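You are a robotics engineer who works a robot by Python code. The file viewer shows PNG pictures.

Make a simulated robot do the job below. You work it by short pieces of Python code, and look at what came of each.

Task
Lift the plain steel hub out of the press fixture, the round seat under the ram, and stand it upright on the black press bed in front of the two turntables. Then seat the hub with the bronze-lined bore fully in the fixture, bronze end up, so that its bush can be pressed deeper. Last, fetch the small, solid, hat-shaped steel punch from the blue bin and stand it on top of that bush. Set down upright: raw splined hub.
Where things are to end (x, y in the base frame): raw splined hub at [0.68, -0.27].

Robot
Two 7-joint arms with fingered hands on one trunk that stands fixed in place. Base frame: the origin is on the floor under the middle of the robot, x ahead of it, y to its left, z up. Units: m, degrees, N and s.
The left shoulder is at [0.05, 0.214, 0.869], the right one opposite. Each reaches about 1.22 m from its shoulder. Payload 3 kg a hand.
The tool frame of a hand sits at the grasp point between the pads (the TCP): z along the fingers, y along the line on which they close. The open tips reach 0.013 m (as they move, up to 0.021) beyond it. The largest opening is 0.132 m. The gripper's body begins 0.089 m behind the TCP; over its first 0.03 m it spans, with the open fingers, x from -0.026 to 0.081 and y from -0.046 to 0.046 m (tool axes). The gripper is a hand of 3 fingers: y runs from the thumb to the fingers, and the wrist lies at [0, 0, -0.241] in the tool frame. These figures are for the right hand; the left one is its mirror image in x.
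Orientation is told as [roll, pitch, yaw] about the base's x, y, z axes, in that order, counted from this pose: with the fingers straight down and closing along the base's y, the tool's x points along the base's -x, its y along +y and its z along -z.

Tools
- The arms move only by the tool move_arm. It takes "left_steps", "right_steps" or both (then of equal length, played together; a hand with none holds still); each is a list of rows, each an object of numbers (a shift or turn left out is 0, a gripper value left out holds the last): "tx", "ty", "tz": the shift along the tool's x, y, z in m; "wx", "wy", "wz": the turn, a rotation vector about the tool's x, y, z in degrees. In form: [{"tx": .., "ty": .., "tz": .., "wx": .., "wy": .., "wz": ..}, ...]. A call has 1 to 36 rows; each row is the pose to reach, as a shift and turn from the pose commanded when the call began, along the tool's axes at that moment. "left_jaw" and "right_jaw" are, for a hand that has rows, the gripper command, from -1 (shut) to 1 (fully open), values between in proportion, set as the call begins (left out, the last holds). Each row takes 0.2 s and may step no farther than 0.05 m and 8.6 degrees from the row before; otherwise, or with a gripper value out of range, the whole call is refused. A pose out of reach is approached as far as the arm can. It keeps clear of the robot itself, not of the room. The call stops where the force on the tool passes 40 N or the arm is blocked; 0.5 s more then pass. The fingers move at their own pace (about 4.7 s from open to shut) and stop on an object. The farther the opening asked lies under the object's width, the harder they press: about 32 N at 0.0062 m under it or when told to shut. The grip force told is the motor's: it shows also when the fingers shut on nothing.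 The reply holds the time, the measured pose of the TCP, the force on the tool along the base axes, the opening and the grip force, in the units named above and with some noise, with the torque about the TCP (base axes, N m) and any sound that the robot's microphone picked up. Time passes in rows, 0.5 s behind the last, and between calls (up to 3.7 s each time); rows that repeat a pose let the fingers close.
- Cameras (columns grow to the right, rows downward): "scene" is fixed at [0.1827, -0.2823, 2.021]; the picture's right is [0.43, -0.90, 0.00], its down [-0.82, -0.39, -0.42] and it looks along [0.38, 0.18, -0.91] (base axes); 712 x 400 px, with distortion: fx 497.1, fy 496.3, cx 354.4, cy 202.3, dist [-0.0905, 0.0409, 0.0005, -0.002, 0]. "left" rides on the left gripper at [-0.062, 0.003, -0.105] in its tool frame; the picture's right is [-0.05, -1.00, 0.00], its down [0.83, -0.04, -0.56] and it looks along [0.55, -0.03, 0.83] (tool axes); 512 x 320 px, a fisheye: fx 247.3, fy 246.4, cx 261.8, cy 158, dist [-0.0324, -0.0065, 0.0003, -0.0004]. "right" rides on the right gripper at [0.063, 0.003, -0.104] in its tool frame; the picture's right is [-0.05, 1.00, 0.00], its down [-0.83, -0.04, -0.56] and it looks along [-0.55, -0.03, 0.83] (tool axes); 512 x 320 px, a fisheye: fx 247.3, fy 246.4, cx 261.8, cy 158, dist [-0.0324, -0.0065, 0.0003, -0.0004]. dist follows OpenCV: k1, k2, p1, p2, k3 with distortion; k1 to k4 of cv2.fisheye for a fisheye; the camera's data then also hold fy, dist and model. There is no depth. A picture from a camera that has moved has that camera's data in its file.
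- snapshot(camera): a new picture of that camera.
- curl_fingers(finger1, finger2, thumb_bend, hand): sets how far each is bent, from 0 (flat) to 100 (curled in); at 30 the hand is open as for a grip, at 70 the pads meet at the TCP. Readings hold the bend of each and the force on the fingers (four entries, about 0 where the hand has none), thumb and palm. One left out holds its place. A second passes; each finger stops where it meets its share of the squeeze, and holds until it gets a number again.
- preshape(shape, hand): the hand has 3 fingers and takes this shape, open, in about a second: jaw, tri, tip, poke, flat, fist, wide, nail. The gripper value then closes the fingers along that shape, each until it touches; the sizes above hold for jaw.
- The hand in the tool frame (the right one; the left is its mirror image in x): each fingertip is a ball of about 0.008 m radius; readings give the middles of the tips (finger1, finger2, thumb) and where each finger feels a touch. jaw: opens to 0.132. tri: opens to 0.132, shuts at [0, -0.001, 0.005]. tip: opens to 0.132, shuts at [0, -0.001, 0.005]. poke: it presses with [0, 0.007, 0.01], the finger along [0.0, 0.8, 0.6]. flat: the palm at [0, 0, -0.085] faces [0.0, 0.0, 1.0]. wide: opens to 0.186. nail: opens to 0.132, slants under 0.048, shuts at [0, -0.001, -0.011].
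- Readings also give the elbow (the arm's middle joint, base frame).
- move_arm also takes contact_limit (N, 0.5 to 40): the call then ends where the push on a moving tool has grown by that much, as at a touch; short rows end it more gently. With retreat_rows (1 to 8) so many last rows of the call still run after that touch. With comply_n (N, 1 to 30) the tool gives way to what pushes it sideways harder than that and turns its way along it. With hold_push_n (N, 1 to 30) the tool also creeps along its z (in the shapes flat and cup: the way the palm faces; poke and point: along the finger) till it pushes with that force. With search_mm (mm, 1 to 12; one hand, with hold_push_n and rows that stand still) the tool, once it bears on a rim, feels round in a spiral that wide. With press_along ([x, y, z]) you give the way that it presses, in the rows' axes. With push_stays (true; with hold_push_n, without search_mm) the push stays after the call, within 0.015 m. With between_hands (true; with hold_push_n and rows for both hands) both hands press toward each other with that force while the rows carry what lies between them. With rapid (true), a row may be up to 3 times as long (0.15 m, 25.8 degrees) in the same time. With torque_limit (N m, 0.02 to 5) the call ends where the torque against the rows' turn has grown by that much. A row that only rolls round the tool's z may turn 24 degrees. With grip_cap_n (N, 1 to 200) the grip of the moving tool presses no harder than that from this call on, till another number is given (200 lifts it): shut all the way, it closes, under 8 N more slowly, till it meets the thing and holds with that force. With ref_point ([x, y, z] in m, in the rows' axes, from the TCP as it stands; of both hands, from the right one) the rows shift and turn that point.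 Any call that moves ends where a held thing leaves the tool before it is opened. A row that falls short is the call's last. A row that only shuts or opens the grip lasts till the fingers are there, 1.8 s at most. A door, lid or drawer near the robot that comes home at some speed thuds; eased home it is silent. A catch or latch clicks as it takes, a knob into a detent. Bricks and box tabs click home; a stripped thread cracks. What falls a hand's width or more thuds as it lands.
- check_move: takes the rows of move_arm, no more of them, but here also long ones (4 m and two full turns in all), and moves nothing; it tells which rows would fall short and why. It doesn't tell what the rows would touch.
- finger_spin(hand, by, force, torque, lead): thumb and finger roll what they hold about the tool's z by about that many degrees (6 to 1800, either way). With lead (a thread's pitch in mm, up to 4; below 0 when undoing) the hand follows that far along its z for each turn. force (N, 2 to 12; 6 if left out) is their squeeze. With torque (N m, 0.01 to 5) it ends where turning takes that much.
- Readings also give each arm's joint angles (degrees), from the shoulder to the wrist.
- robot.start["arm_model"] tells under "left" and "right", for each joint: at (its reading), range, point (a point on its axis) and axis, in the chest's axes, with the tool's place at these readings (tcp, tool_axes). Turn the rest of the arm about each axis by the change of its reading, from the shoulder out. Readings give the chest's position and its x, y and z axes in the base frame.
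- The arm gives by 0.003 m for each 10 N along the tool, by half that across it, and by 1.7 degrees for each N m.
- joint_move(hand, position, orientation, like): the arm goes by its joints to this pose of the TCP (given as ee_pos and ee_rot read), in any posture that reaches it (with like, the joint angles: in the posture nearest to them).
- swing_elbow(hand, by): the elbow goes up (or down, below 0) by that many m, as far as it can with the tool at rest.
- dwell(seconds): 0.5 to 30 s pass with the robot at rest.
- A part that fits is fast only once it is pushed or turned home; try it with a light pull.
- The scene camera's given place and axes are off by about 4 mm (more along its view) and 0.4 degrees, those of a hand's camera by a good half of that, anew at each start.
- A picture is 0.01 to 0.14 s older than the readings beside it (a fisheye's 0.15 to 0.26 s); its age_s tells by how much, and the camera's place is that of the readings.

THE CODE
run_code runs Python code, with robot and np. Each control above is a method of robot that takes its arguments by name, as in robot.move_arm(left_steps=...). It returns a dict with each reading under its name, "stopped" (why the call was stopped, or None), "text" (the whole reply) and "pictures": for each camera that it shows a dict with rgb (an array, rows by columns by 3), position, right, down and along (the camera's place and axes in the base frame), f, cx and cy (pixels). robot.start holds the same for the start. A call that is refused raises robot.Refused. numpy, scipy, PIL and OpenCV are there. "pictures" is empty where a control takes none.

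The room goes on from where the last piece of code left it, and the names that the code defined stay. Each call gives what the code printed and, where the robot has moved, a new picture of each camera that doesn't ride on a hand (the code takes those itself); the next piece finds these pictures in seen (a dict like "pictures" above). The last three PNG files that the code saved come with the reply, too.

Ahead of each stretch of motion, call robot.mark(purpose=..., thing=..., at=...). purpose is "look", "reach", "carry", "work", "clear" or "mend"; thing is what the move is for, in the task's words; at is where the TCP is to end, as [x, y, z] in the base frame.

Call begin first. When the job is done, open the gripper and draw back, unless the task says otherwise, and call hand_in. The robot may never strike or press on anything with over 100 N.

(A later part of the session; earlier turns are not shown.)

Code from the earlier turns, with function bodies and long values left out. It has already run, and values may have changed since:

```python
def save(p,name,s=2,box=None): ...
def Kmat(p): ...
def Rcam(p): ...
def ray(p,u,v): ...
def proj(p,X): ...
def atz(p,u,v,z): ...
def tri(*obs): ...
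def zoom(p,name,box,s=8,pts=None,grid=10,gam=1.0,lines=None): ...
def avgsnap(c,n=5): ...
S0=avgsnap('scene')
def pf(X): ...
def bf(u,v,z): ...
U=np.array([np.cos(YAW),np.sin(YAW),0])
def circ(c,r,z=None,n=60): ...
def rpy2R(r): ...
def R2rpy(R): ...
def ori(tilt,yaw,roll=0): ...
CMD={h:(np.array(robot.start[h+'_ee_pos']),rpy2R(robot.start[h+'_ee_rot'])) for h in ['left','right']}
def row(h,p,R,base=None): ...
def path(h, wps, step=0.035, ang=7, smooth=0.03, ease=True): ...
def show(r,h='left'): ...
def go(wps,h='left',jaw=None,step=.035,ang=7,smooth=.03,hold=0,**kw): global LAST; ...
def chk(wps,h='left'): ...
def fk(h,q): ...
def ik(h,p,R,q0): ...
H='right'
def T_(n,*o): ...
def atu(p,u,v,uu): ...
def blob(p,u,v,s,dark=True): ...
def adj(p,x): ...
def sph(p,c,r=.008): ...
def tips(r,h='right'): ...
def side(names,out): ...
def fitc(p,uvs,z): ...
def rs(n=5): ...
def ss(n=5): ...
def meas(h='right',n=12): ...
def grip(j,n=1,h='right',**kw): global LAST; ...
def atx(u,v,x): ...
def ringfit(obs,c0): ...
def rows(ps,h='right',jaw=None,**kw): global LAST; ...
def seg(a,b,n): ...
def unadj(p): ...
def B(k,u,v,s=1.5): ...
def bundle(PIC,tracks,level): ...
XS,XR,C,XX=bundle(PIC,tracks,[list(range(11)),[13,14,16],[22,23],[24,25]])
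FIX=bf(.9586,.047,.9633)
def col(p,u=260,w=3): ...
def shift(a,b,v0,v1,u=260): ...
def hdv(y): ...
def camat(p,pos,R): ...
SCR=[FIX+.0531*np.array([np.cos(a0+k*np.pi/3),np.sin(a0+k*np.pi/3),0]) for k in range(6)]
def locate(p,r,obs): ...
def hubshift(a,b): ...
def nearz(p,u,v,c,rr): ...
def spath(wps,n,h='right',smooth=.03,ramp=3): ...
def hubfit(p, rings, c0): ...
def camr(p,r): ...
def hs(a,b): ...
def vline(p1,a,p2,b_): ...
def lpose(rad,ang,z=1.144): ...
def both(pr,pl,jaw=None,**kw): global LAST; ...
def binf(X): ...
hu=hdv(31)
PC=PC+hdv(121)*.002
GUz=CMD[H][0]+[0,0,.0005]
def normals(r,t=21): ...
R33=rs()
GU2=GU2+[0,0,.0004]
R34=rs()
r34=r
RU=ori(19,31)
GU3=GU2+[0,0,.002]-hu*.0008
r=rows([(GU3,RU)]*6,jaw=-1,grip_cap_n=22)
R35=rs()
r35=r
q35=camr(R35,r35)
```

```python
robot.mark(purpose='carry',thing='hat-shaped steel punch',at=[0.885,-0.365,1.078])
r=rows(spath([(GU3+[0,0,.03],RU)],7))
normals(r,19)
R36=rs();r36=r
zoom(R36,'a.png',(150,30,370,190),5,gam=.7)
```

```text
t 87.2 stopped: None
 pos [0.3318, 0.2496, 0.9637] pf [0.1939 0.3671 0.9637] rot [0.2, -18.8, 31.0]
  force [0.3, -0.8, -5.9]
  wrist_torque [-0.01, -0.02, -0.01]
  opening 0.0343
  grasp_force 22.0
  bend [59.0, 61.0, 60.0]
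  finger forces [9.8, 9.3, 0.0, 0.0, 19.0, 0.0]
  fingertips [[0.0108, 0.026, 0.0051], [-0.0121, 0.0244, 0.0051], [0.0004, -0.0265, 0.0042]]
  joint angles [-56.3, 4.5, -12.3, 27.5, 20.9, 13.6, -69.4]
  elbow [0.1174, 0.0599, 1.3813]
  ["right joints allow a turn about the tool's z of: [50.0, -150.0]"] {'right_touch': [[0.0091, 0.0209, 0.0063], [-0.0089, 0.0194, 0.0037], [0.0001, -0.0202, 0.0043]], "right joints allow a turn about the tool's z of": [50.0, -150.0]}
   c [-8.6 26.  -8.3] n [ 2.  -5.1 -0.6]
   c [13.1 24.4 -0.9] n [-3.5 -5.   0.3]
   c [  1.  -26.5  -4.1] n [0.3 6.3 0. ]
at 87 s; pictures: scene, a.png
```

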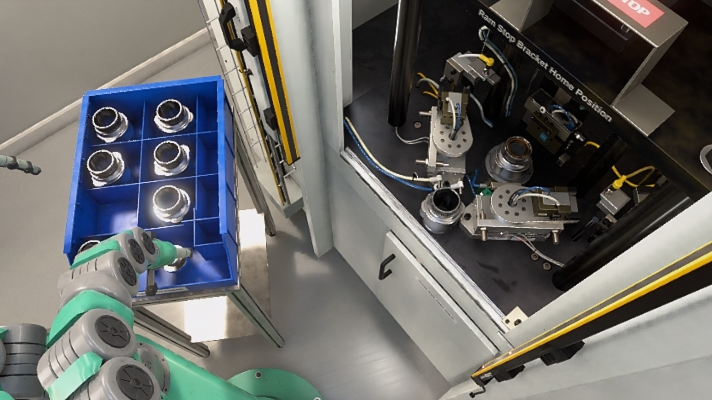

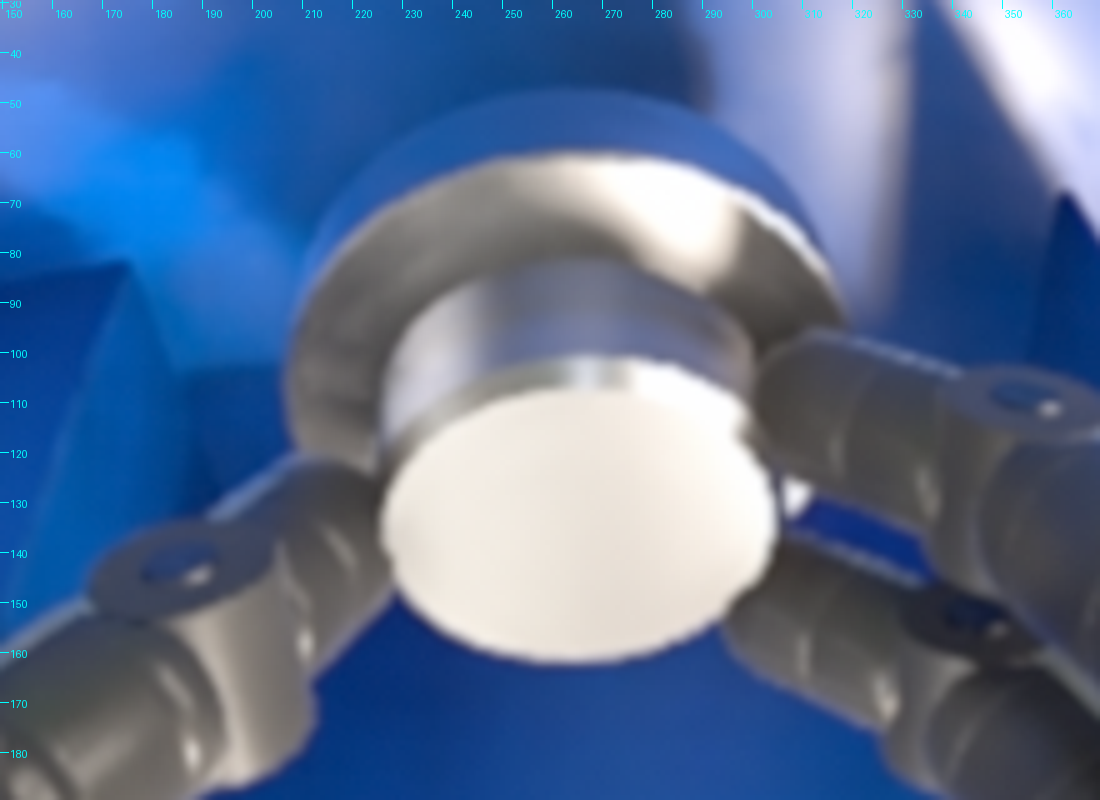

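```python
def carrywps(tilt,yaw):
    Rq=ori(tilt,yaw)
    return [(GU3-hu*.015+[0,0,.13],RU),([.345,.17,1.11],ori(19,25)),([.48,-.13,1.125],ori(19,-2)),(bf(.66,.06,1.115),ori(19,yaw)),(bf(.86,.06,1.097),ori((tilt+19)/2,yaw)),(bf(.915,.053,1.09),Rq),(bf(.953,.047,1.086),Rq),(bf(.955,.047,1.075),Rq)]
for yaw in [-5,-12,-20]:
    for tilt in [19,21,22,23,24,25]:
        print(yaw,tilt,robot.check_move(right_steps=[row(H,np.array(p),R_) for p,R_ in carrywps(tilt,yaw)])['text'].split('\n')[0][:200])
```

```text
-5 19 right hand would fall short: row 7, 8 (row 7: the arm can't take that pose from this posture; short by 0.031 m and 0.0 degrees; no clear posture reaches the last pose from here; it does with the tool 
-5 21 right hand would fall short: row 7, 8 (row 7: the arm can't take that pose from this posture; short by 0.018 m and 0.0 degrees; no clear posture reaches the last pose from here; it does with the tool 
-5 22 right hand would fall short: row 7, 8 (row 7: the arm can't take that pose from this posture; short by 0.011 m and 0.0 degrees; no clear posture reaches the last pose from here; it does with the tool 
-5 23 right hand would fall short: row 7 (row 7: the arm can't take that pose from this posture; short by 0.005 m and 0.0 degrees; another posture of the arm reaches the last pose)
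-5 24 every row is in reach
-5 25 every row is in reach
-12 19 right hand would fall short: row 7, 8 (row 7: the arm can't take that pose from this posture; short by 0.03 m and 0.0 degrees; no clear posture reaches the last pose from here; it does with the tool t
-12 21 right hand would fall short: row 7, 8 (row 7: the arm can't take that pose from this posture; short by 0.018 m and 0.0 degrees; no clear posture reaches the last pose from here; it does with the tool 
-12 22 right hand would fall short: row 7, 8 (row 7: the arm can't take that pose from this posture; short by 0.011 m and 0.0 degrees; no clear posture reaches the last pose from here; it does with the tool 
-12 23 right hand would fall short: row 7 (row 7: the arm can't take that pose from this posture; short by 0.005 m and 0.0 degrees; another posture of the arm reaches the last pose)
-12 24 every row is in reach
-12 25 every row is in reach
-20 19 right hand would fall short: row 7, 8 (row 7: the arm can't take that pose from this posture; short by 0.033 m and 0.0 degrees; no clear posture reaches the last pose from here; it does with the tool 
-20 21 right hand would fall short: row 7, 8 (row 7: the arm can't take that pose from this posture; short by 0.02 m and 0.0 degrees; no clear posture reaches the last pose from here; it does with the tool t
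-20 22 right hand would fall short: row 7, 8 (row 7: the arm can't take that pose from this posture; short by 0.013 m and 0.0 degrees; no clear posture reaches the last pose from here; it does with the tool 
-20 23 right hand would fall short: row 7 (row 7: the arm can't take that pose from this posture; short by 0.007 m and 0.0 degrees; another posture of the arm reaches the last pose)
-20 24 every row is in reach
-20 25 every row is in reach
at 87 s; pictures: scene
```

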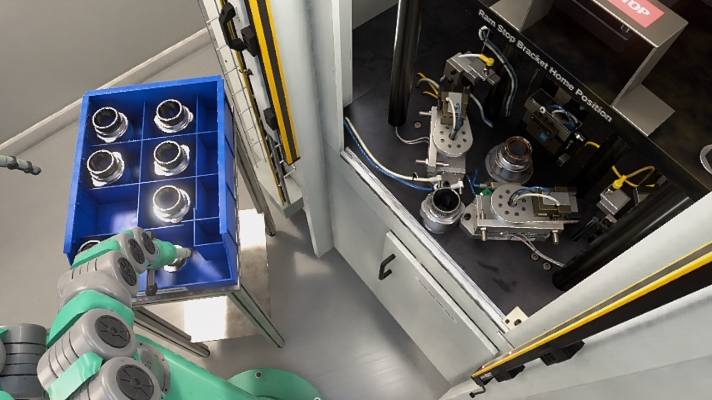

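```python
RQ=ori(25,-13)
wp=carrywps(25,-13)[:5]+[(bf(.915,.052,1.096),RQ),(bf(.949,.0465,1.092),RQ)]
ps=spath(wp,34,smooth=.045,ramp=4)
t=robot.check_move(right_steps=[row(H,p,R_) for p,R_ in ps])['text'];print(t)
if t.startswith('every'):
    r=rows(ps);normals(r,19)
    R37=rs();r37=r
    zoom(R37,'a.png',(150,0,370,190),6,gam=.6)
```

```text
every row is in reach
right fingertips at the last pose, as now bent (base frame): [[0.878, -0.333, 1.083], [0.898, -0.34, 1.093], [0.876, -0.386, 1.089]]
t 94.5 stopped: None
 pos [0.8797, -0.3588, 1.0951] pf [0.9487 0.0499 1.0951] rot [-0.3, -24.7, -12.8]
  force [-0.5, 0.0, -6.3]
  wrist_torque [0.02, -0.01, 0.01]
  opening 0.0343
  grasp_force 21.4
  bend [59.0, 61.0, 60.0]
  finger forces [9.9, 9.3, 0.0, 0.0, 18.9, 0.0]
  fingertips [[0.0108, 0.026, 0.0051], [-0.0121, 0.0244, 0.0051], [0.0004, -0.0265, 0.0042]]
  joint angles [3.5, 20.8, 3.4, -0.2, -4.6, 31.2, -88.5]
  elbow [0.5234, -0.285, 1.2929]
  ["right joints allow a turn about the tool's z of: [260.0, -90.0]"] {'right_touch': [[0.009, 0.0209, 0.0059], [-0.0091, 0.0185, 0.0045], [0.0014, -0.0199, 0.0044]], "right joints allow a turn about the tool's z of": [260.0, -90.0]}
   c [-8.6 26.  -8.3] n [ 2.  -5.1 -0.2]
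   c [13.1 24.4 -0.9] n [-3.  -5.9 -0.4]
   c [  1.  -26.5  -4.1] n [-0.9  6.6 -0.5]
at 94 s; pictures: scene, a.png
```

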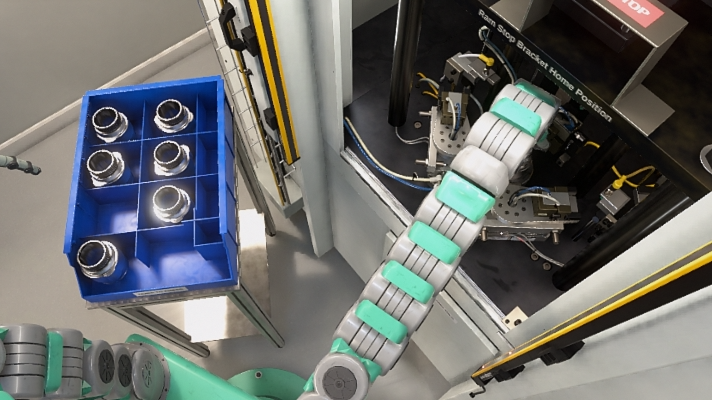

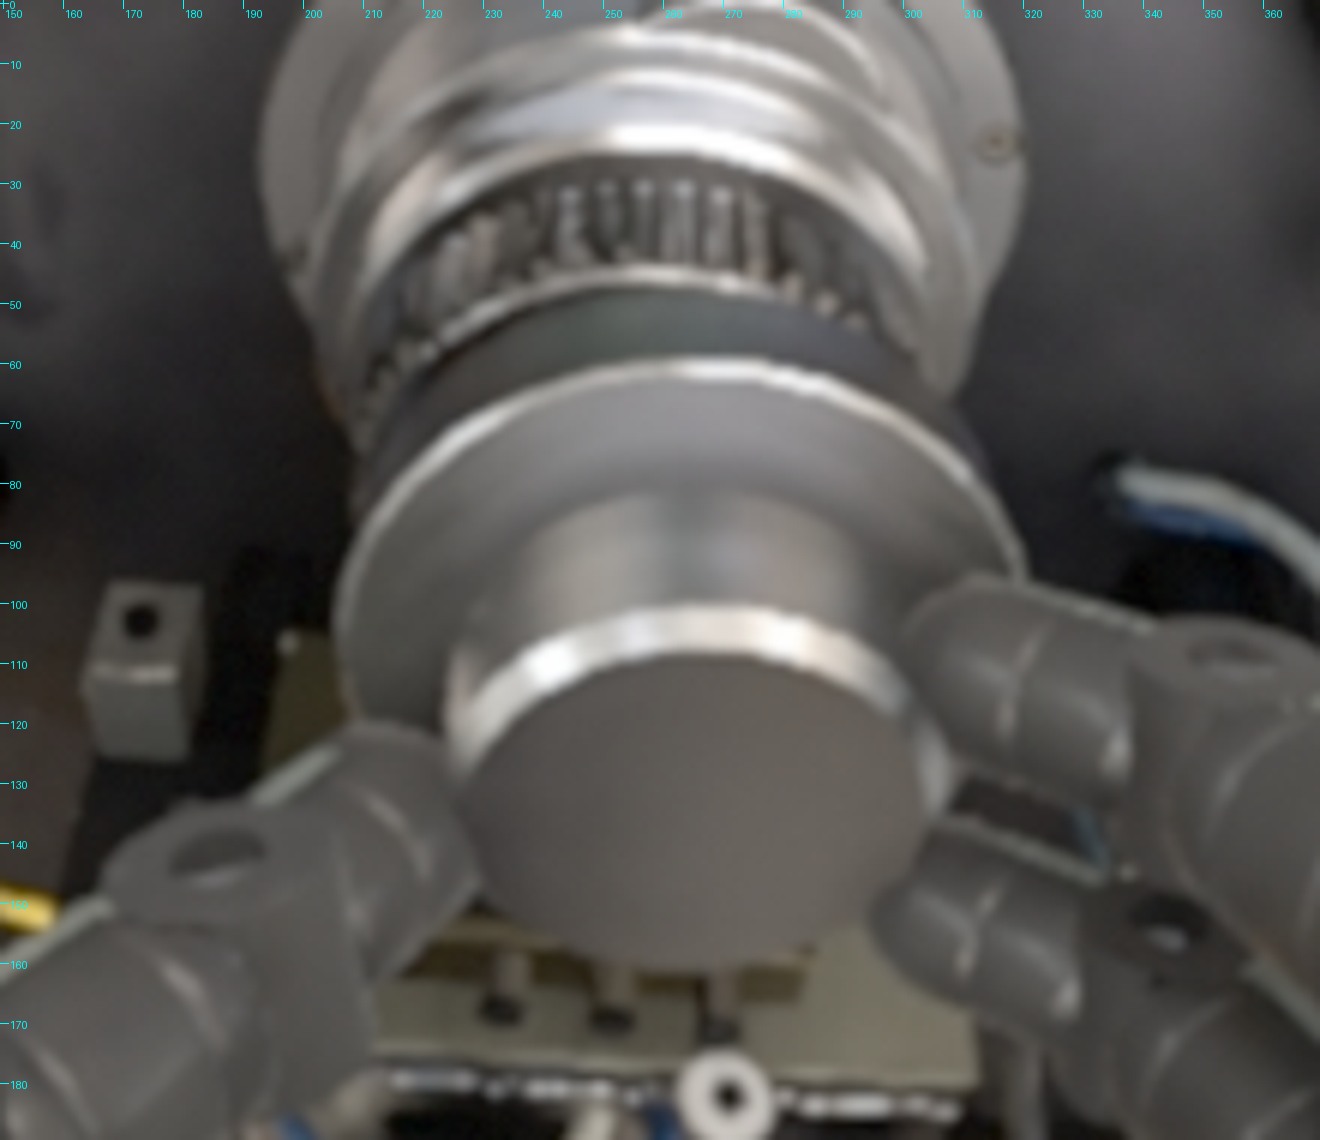

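```python
m37,t37=locate(R37,r37,[(SCR[0],blob(R37,315.5,23,1.2)),(XX[12],blob(R37,173,103,2)),(XX[11],blob(R37,271,182,2))])
body=[(255,4),(230,10),(212,23),(203,38),(201,48),(280,8.5),(300,21),(309,35),(311.5,46)]
hc,rr=fitc(m37,body,1.0043);print('hub shoulder',pf(hc),rr)
hc2,rr=fitc(m37,[(257,20),(235,24.5),(217,36),(209,50),(280,24.5),(297,34),(304.5,47)],1.0187);print('hub ring',pf(hc2),rr)
hc3,rr=fitc(m37,[(257,45),(240,47.5),(222,57),(275,47.5),(292,56),(212,69)],1.040);print('hub rim',pf(hc3),rr)
def pfit(p,top,brim,c0):
    tp,n=hubfit(p,[(.0198,0,top),(.0323,-.0207,brim)],c0);print('   punch bottom',pf(tp-.036*n));return tp,n
pfit(q35,[(266,108.7),(240,115.5),(225.5,135),(237,155),(263,162),(290,156),(304.5,134),(294,117)],[(266,60.3),(235,67),(214,84),(206,104),(296,67),(313,83),(319,94)],[*PC[:2],.933])
tp37,n37=pfit(m37,[(266,108),(240,115),(226.5,135),(237,154),(263,161),(290,154.5),(304,134),(294,117)],[(266,59.5),(235,66.5),(214,82),(205.3,103),(296,66),(313,81),(320,94)],[*FIX[:2],1.09])
print('cmd',pf(CMD[H][0]))
zoom(m37,'a.png',(180,0,340,170),7,gam=.6,lines=[proj(m37,circ(hc,.0442,1.0043)),proj(m37,circ(hc,.0315,1.0405))])
```

```text
TCP by picture [0.9497 0.0489 1.0935] minus reading [ 0.001  -0.001  -0.0016] [ 0.0865 -0.0128 -0.1066] res [-0.   0.3 -0.1 -0.7  0.1  0.3]
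hub shoulder [0.9572 0.0467 1.0043] 0.04290478686004802
hub ring [0.9567 0.0473 1.0187] 0.03658453419871248
hub rim [0.9598 0.0476 1.04  ] 0.03261797842062173
top [0.1925 0.366  0.9343] bottom [0.1931 0.3653 0.8303] lean u,v [-0.3  0.4] rms 0.5
   punch bottom [0.1927 0.3658 0.8983]
top [0.9474 0.0492 1.0934] bottom [0.9558 0.0493 0.9897] lean u,v [-4.6 -0.1] rms 0.55
   punch bottom [0.9503 0.0493 1.0575]
cmd [0.949  0.0465 1.092 ]
at 94 s; pictures: a.png
```

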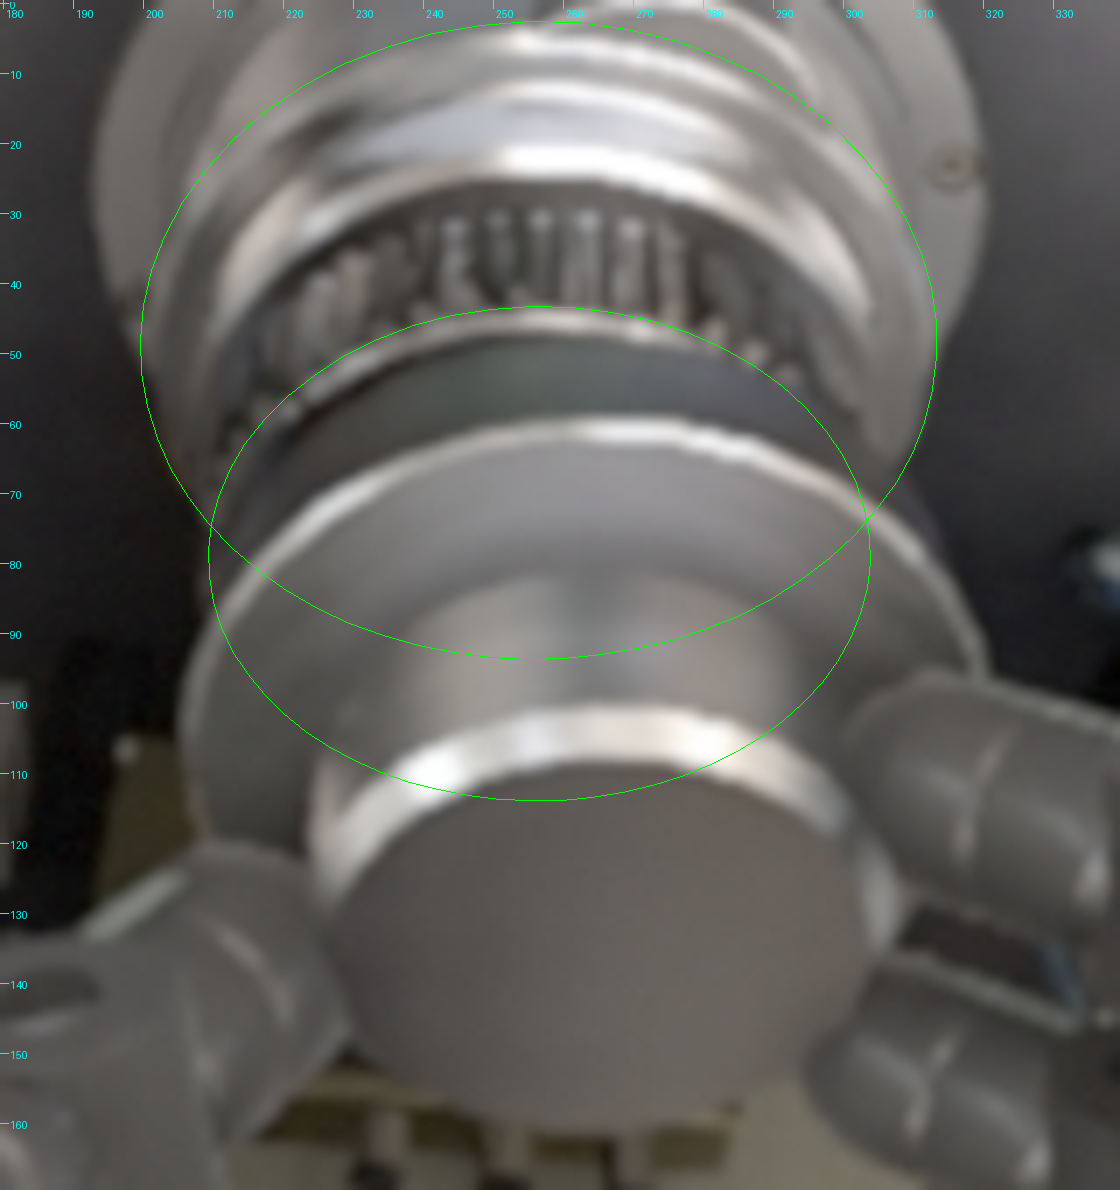

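```python
e=(CMD[H][0]+bf(.007,-.0015,-.009),RQ)
r=rows(seg(CMD[H],e,3))
R38=rs();r38=r
zoom(R38,'a.png',(150,0,370,210),6,gam=.6)
```

```text
t 95.4 stopped: None
 pos [0.8849, -0.3633, 1.0837] pf [0.9554 0.048  1.0837] rot [-0.4, -24.7, -12.9]
  force [-0.2, -0.3, -6.0]
  wrist_torque [0.0, -0.02, -0.01]
  opening 0.0343
  grasp_force 21.8
  bend [59.0, 61.0, 60.0]
  finger forces [10.0, 9.3, 0.1, 0.1, 19.1, 0.0]
  fingertips [[0.0108, 0.026, 0.0051], [-0.0121, 0.0244, 0.0051], [0.0004, -0.0265, 0.0042]]
  joint angles [3.7, 21.5, 3.4, -0.9, -4.3, 31.4, -88.7]
  elbow [0.53, -0.2852, 1.2827]
  ["right joints allow a turn about the tool's z of: [260.0, -90.0]"] {'right_touch': [[0.0093, 0.0217, 0.0061], [-0.0096, 0.0192, 0.0034], [0.0012, -0.0204, 0.0044]], "right joints allow a turn about the tool's z of": [260.0, -90.0]}
at 95 s; pictures: scene, a.png
```

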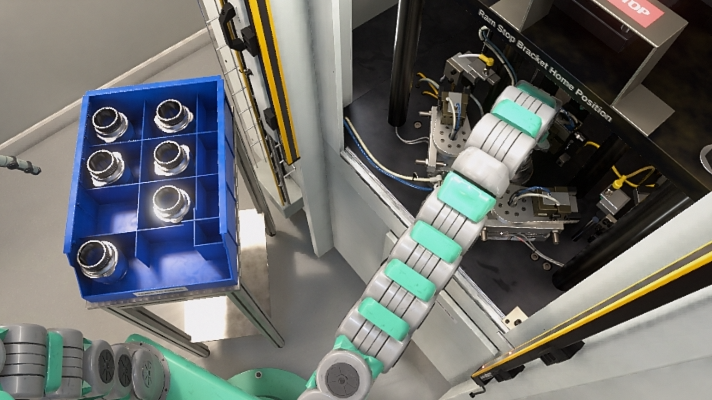

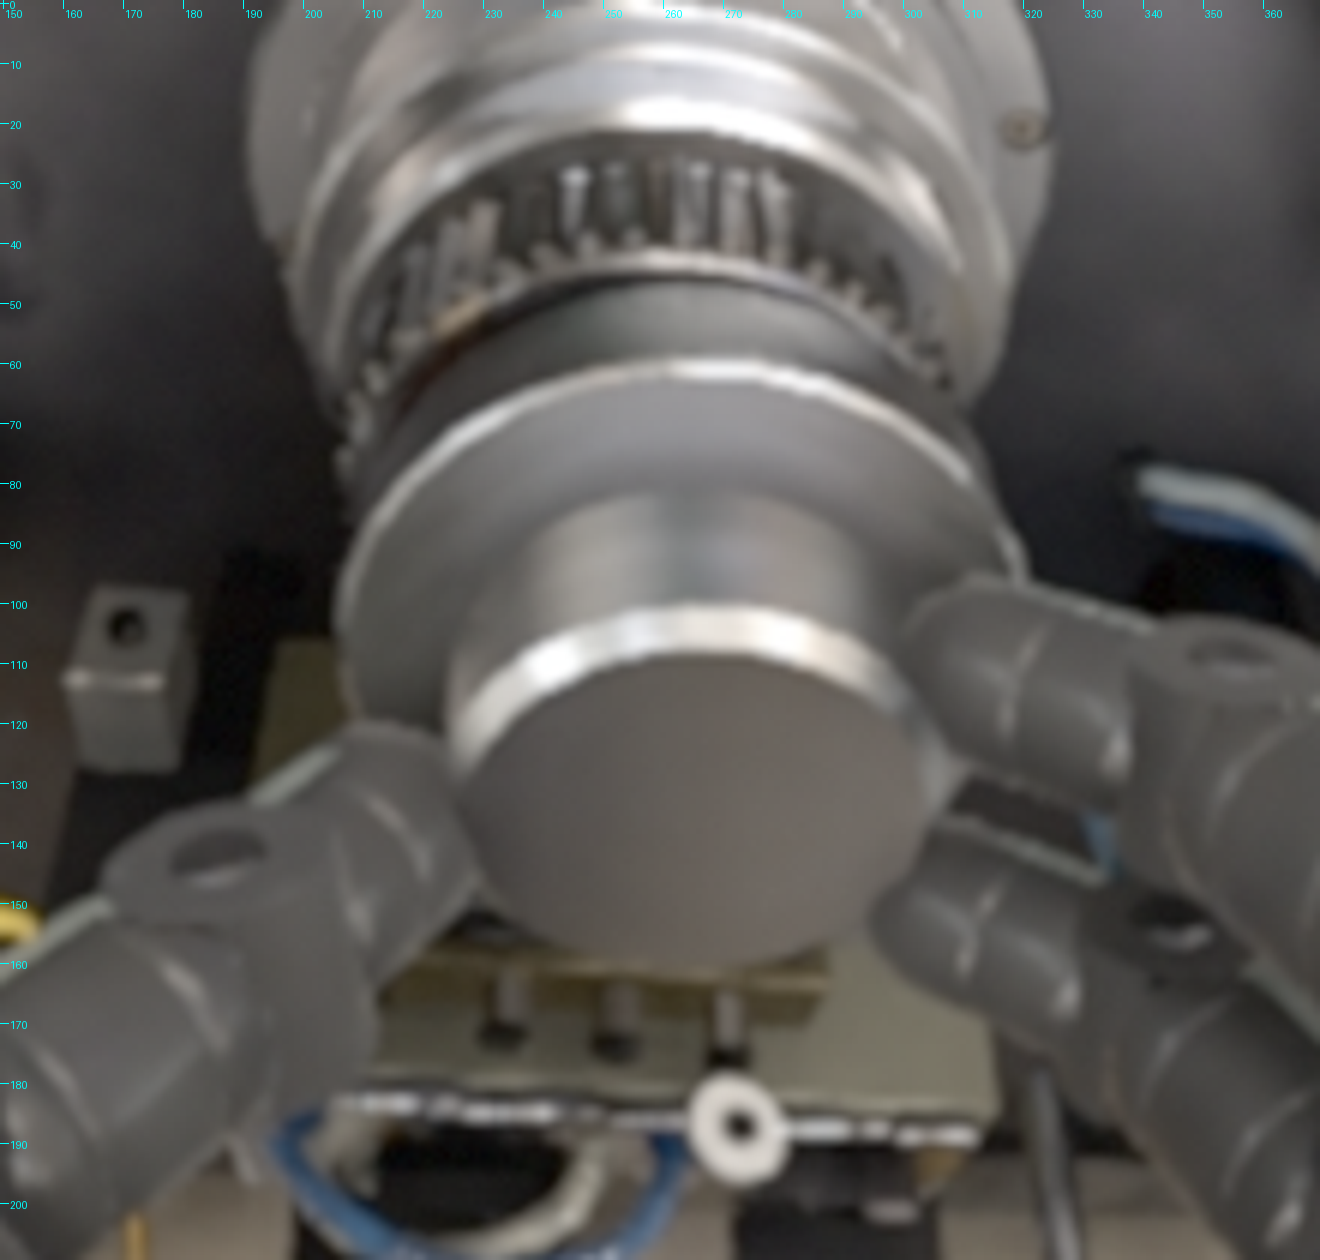

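```python
m38,t38=locate(R38,r38,[(SCR[0],blob(R38,320,21,1.2)),(XX[12],blob(R38,170.5,104,2)),(XX[11],blob(R38,272.7,187,2))])
hc2,rr=fitc(m38,[(260,16),(235,21),(215,35),(206,52),(283,20.5),(302,32),(310,46)],1.0187);print('hub ring',pf(hc2),rr)
tp38,n38=pfit(m38,[(266,108),(240,115),(226.5,135),(237,154),(263,161),(290,154.5),(304,134),(294,117)],[(266,59.5),(235,66.5),(214,82),(205.3,103),(296,66),(313,81),(320,94)],[*FIX[:2],1.09])
d=bf(.9578,.047,0)-(tp38-.036*n38);d[2]=0;print('shift',pf(d))
assert np.linalg.norm(d)<.004
p0=CMD[H][0]+d
ps=[(p0+[0,0,-.001],RQ),(p0+[0,0,-.003],RQ),(p0+[0,0,-.005],RQ),(p0+[0,0,-.007]+U*.0005,RQ),(p0+[0,0,-.009]+U*.0015,RQ),(p0+[0,0,-.0105]+U*.002,RQ)]
r=rows(ps+[ps[-1]]*2,contact_limit=8)
R39=rs();r39=r
zoom(R39,'a.png',(150,0,370,210),6,gam=.6)
```

```text
TCP by picture [0.9552 0.049  1.0855] minus reading [-0.0002  0.0009  0.0018] [ 0.0407 -0.0353  0.0763] res [ 0.  -0.5  0.7  0.3 -0.6  0.2]
hub ring [0.9559 0.0474 1.0187] 0.03705991125366125
top [0.9528 0.0493 1.0853] bottom [0.9613 0.0492 0.9817] lean u,v [-4.7  0.1] rms 0.55
   punch bottom [0.9557 0.0493 1.0495]
shift [ 0.0021 -0.0023  0.    ]
t 97.4 stopped: stopped in row 8 (right hand): the force on the tool changed by as much as was asked; the commanded pose now lies on the row's line, as far along as the tool got
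 pos [0.8884, -0.3696, 1.0782] pf [0.9612 0.0438 1.0782] rot [-0.1, -24.4, -13.0]
  force [1.8, -0.8, -2.0]
  wrist_torque [0.03, 0.09, 0.0]
  opening 0.0347
  grasp_force 22.2
  bend [59.0, 61.0, 59.0]
  finger forces [11.8, 10.1, 0.0, 0.0, 20.4, 0.0]
  fingertips [[0.0108, 0.026, 0.0051], [-0.0121, 0.0244, 0.0051], [0.0004, -0.0265, 0.0042]]
  joint angles [4.1, 22.1, 3.5, -1.6, -3.8, 31.8, -89.2]
  elbow [0.5366, -0.2901, 1.2723]
  ["right joints allow a turn about the tool's z of: [260.0, -90.0]", "stopped in row 8 (right hand): the force on the tool changed by as much as was asked; the commanded pose now lies on the row's line, as far along as the tool got"] {'right_mean force': [1.98, 0.27, 2.32], 'right_touch': [[0.01, 0.0217, 0.0066], [-0.0084, 0.0191, 0.0039], [0.0013, -0.0191, 0.0038]], "right joints allow a turn about the tool's z of": [260.0, -90.0]}
at 97 s; pictures: scene, a.png
```

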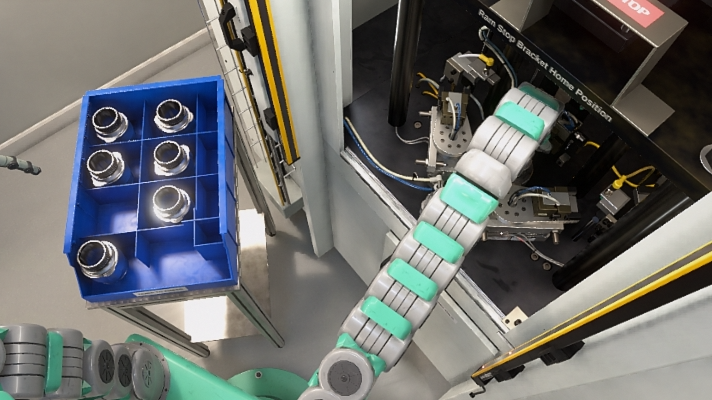

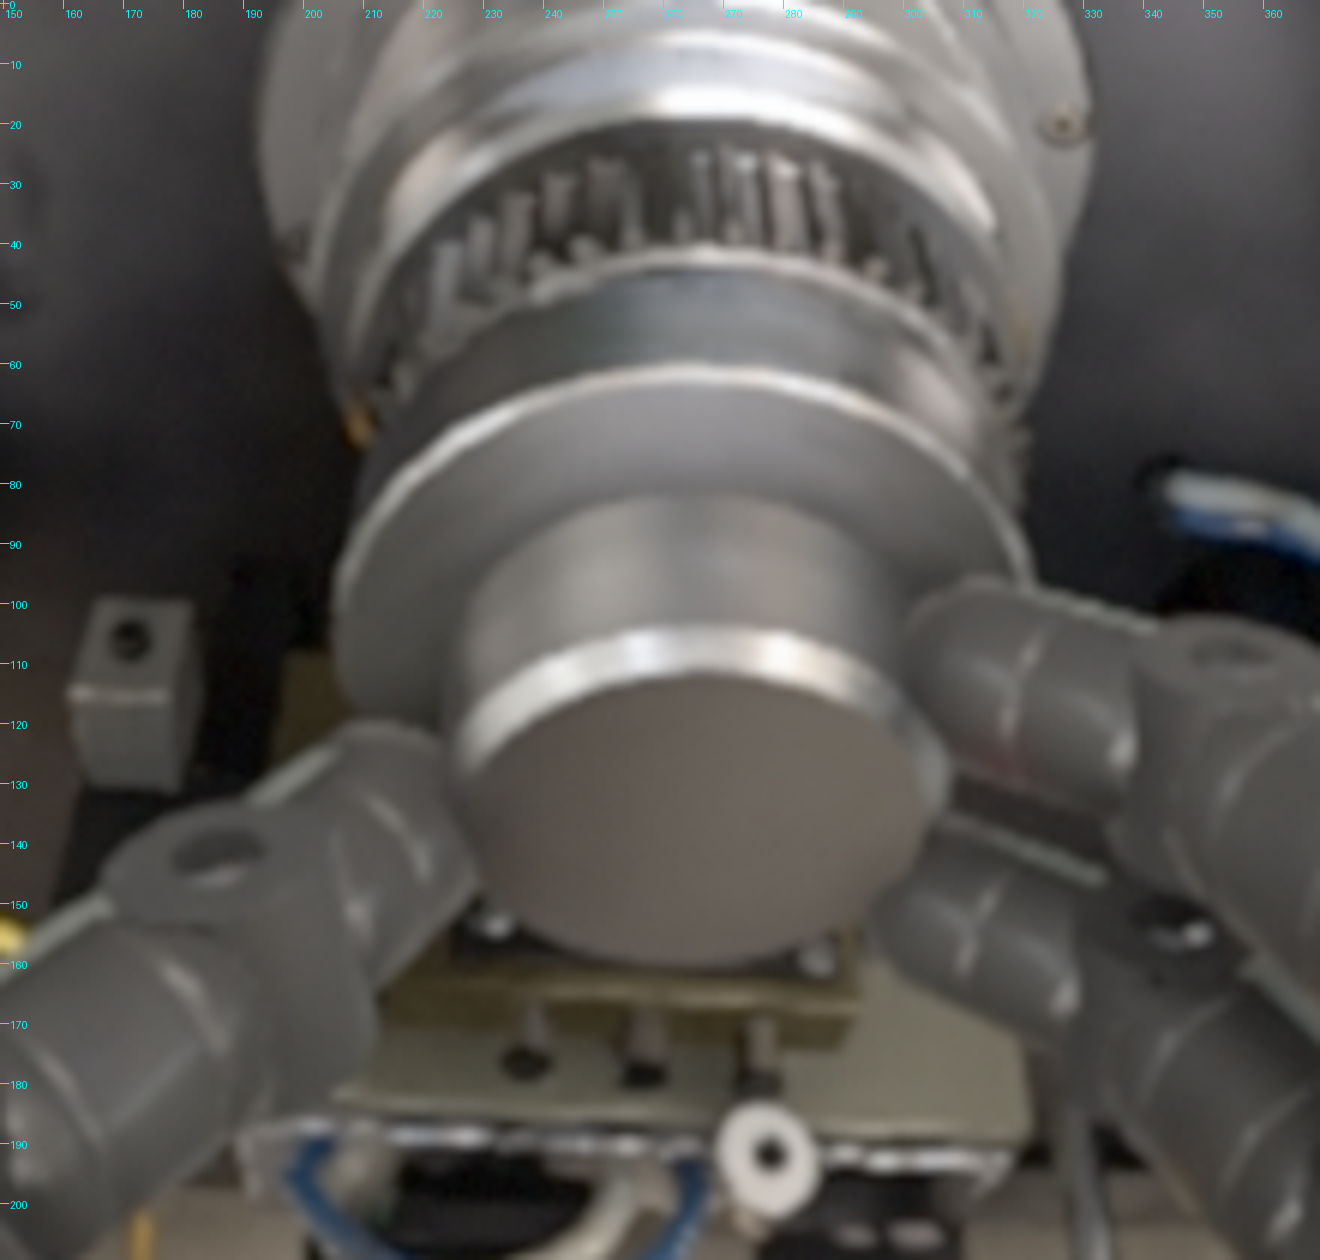

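```python
m39,t39=locate(R39,r39,[(SCR[0],blob(R39,326.7,20,1.2)),(XX[12],blob(R39,171,106,2)),(XX[11],blob(R39,277.7,191.7,2))])
hc2,rr=fitc(m39,[(266,13.7),(240,19),(219,33),(208,53),(290,18.5),(310,31),(319,48)],1.0187);print('hub ring',pf(hc2),rr)
tp39,n39=pfit(m39,[(266,111),(240,118),(226,136),(237,154),(263,160.5),(290,154),(304,135),(294,119.5)],[(266,60),(235,67),(214,83),(205,104),(296,66.5),(313,81),(321,94)],[*FIX[:2],1.08])
```

```text
TCP by picture [0.961  0.0452 1.0785] minus reading [-0.0003  0.0014  0.0003] [ 0.0308 -0.0289  0.0548] res [-0.1 -0.3  0.5  0.1 -0.3  0.2]
hub ring [0.9566 0.0466 1.0187] 0.03736570315333159
top [0.9589 0.0456 1.0789] bottom [0.961  0.0452 0.9749] lean u,v [-1.1  0.2] rms 0.64
   punch bottom [0.9596 0.0455 1.0429]
at 97 s; pictures: none, as the robot has not moved
```

```python
p0,R_=CMD[H];d=bf(-.0024,.0012,0)
r=rows([(p0+d*.4+[0,0,.0015],R_),(p0+d+[0,0,.0015],R_),(p0+d+[0,0,.0005],R_),(p0+d+[0,0,-.0007],R_)])
R40=rs();r40=r
zoom(R40,'a.png',(150,0,370,210),6,gam=.6)
```

```text
t 98.4 stopped: None
 pos [0.8852, -0.3654, 1.0777] pf [0.9565 0.0463 1.0777] rot [-0.1, -24.4, -13.0]
  force [1.1, -1.1, -0.8]
  wrist_torque [0.05, 0.08, 0.02]
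  opening 0.0347
  grasp_force 21.6
  bend [59.0, 61.0, 59.0]
  finger forces [11.8, 10.6, 0.1, 0.1, 20.9, 0.0]
  fingertips [[0.0108, 0.026, 0.0051], [-0.0121, 0.0244, 0.0051], [0.0004, -0.0265, 0.0042]]
  joint angles [3.9, 21.4, 3.5, -0.5, -4.1, 31.0, -89.0]
  elbow [0.5313, -0.288, 1.2821]
  ["right joints allow a turn about the tool's z of: [260.0, -90.0]"] {'right_touch': [[0.0093, 0.0212, 0.0055], [-0.0091, 0.0194, 0.0037], [0.0012, -0.0197, 0.0031]], "right joints allow a turn about the tool's z of": [260.0, -90.0]}
at 98 s; pictures: scene, a.png
```

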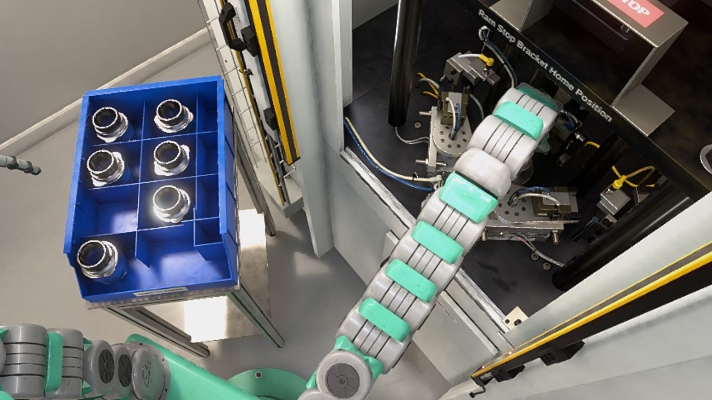

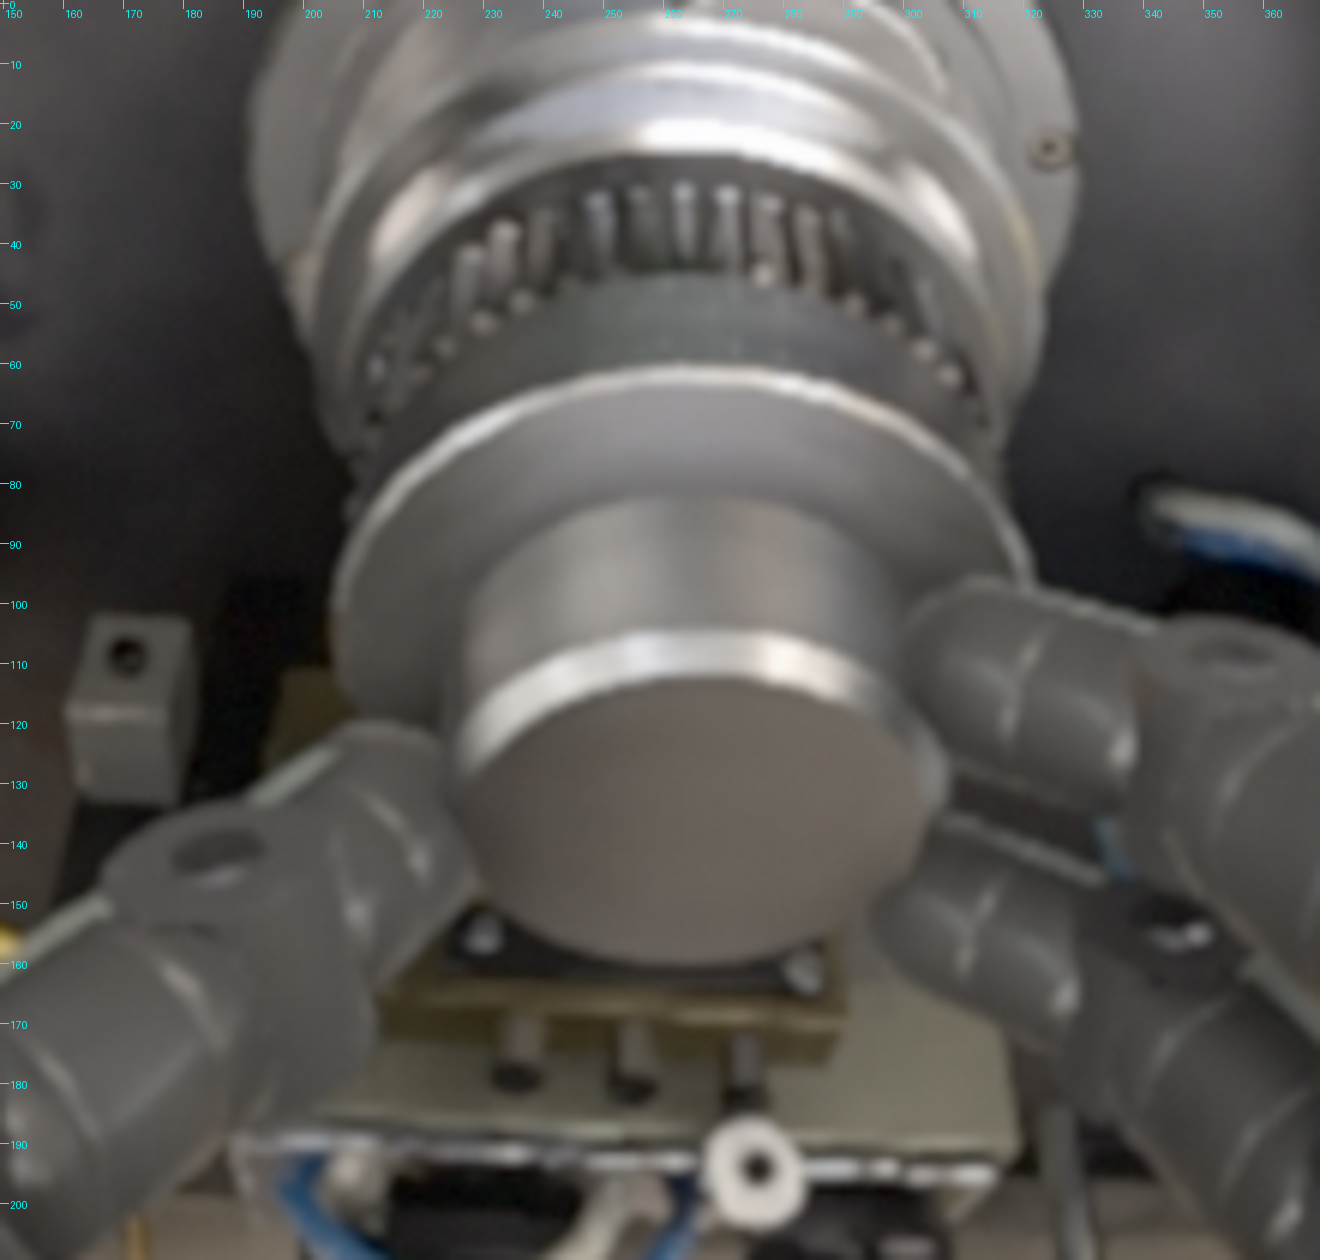

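```python
end=bf(.53,.04,1.17)
robot.mark(purpose='clear',thing='hat-shaped steel punch',at=end.round(3).tolist())
keep=CMD[H];p0,R_=keep
pre=[(p0,R_),(p0+[0,0,.0005],R_),(p0+[0,0,.0015],R_),(p0+[0,0,.003],R_)]
CMD[H]=pre[-1];ps=pre+spath([(bf(.935,.044,1.10),ori(27,-14)),(bf(.86,.058,1.14),ori(30,-18)),(end,ori(30,-22))],15,ramp=3);CMD[H]=keep
t=robot.check_move(right_steps=[row(H,p,R__) for p,R__ in ps])['text'];print(t)
if t.startswith('every'):
    r=rows(ps,jaw=1)
    R41=rs();S41=ss()
    zoom(R41,'a.png',(190,40,340,210),7,gam=.6)
    zoom(S41,'b.png',(400,110,560,250),8,gam=.6,lines=[proj(S41,circ(bf(.957,.047,0),.0198,1.0775)),proj(S41,circ([.68,-.27,0],.003,1.0285))])
    zoom(S0,'t1.bmp',(60,70,250,315),4);zoom(S41,'t2.bmp',(60,70,250,315),4);side(['t1.bmp','t2.bmp'],'c.png')
```

```text
every row is in reach
right fingertips at the last pose, as now bent (base frame): [[0.498, -0.161, 1.156], [0.517, -0.17, 1.168], [0.488, -0.213, 1.163]]
t 105.2 stopped: None
 pos [0.4955, -0.1875, 1.1679] pf [0.5282 0.0413 1.1679] rot [0.0, -30.4, -22.2]
  force [0.3, 0.2, 0.5]
  wrist_torque [-0.02, -0.02, 0.01]
  opening 0.1311
  grasp_force 0.2
  bend [30.0, 30.0, 30.0]
  finger forces [0.1, 0.0, 0.0, 0.0, 0.0, 0.1]
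  fingertips [[0.0121, 0.0737, 0.0055], [-0.0121, 0.0741, 0.0053], [-0.0001, -0.0762, 0.0037]]
  joint angles [-9.2, -4.1, -7.4, 27.4, -1.2, 18.9, -57.9]
  elbow [0.118, -0.142, 1.4765]
  ["right joints allow a turn about the tool's z of: [130.0, -150.0]"] {"right joints allow a turn about the tool's z of": [130.0, -150.0]}
at 105 s; pictures: scene, a.png, b.png, c.png
```

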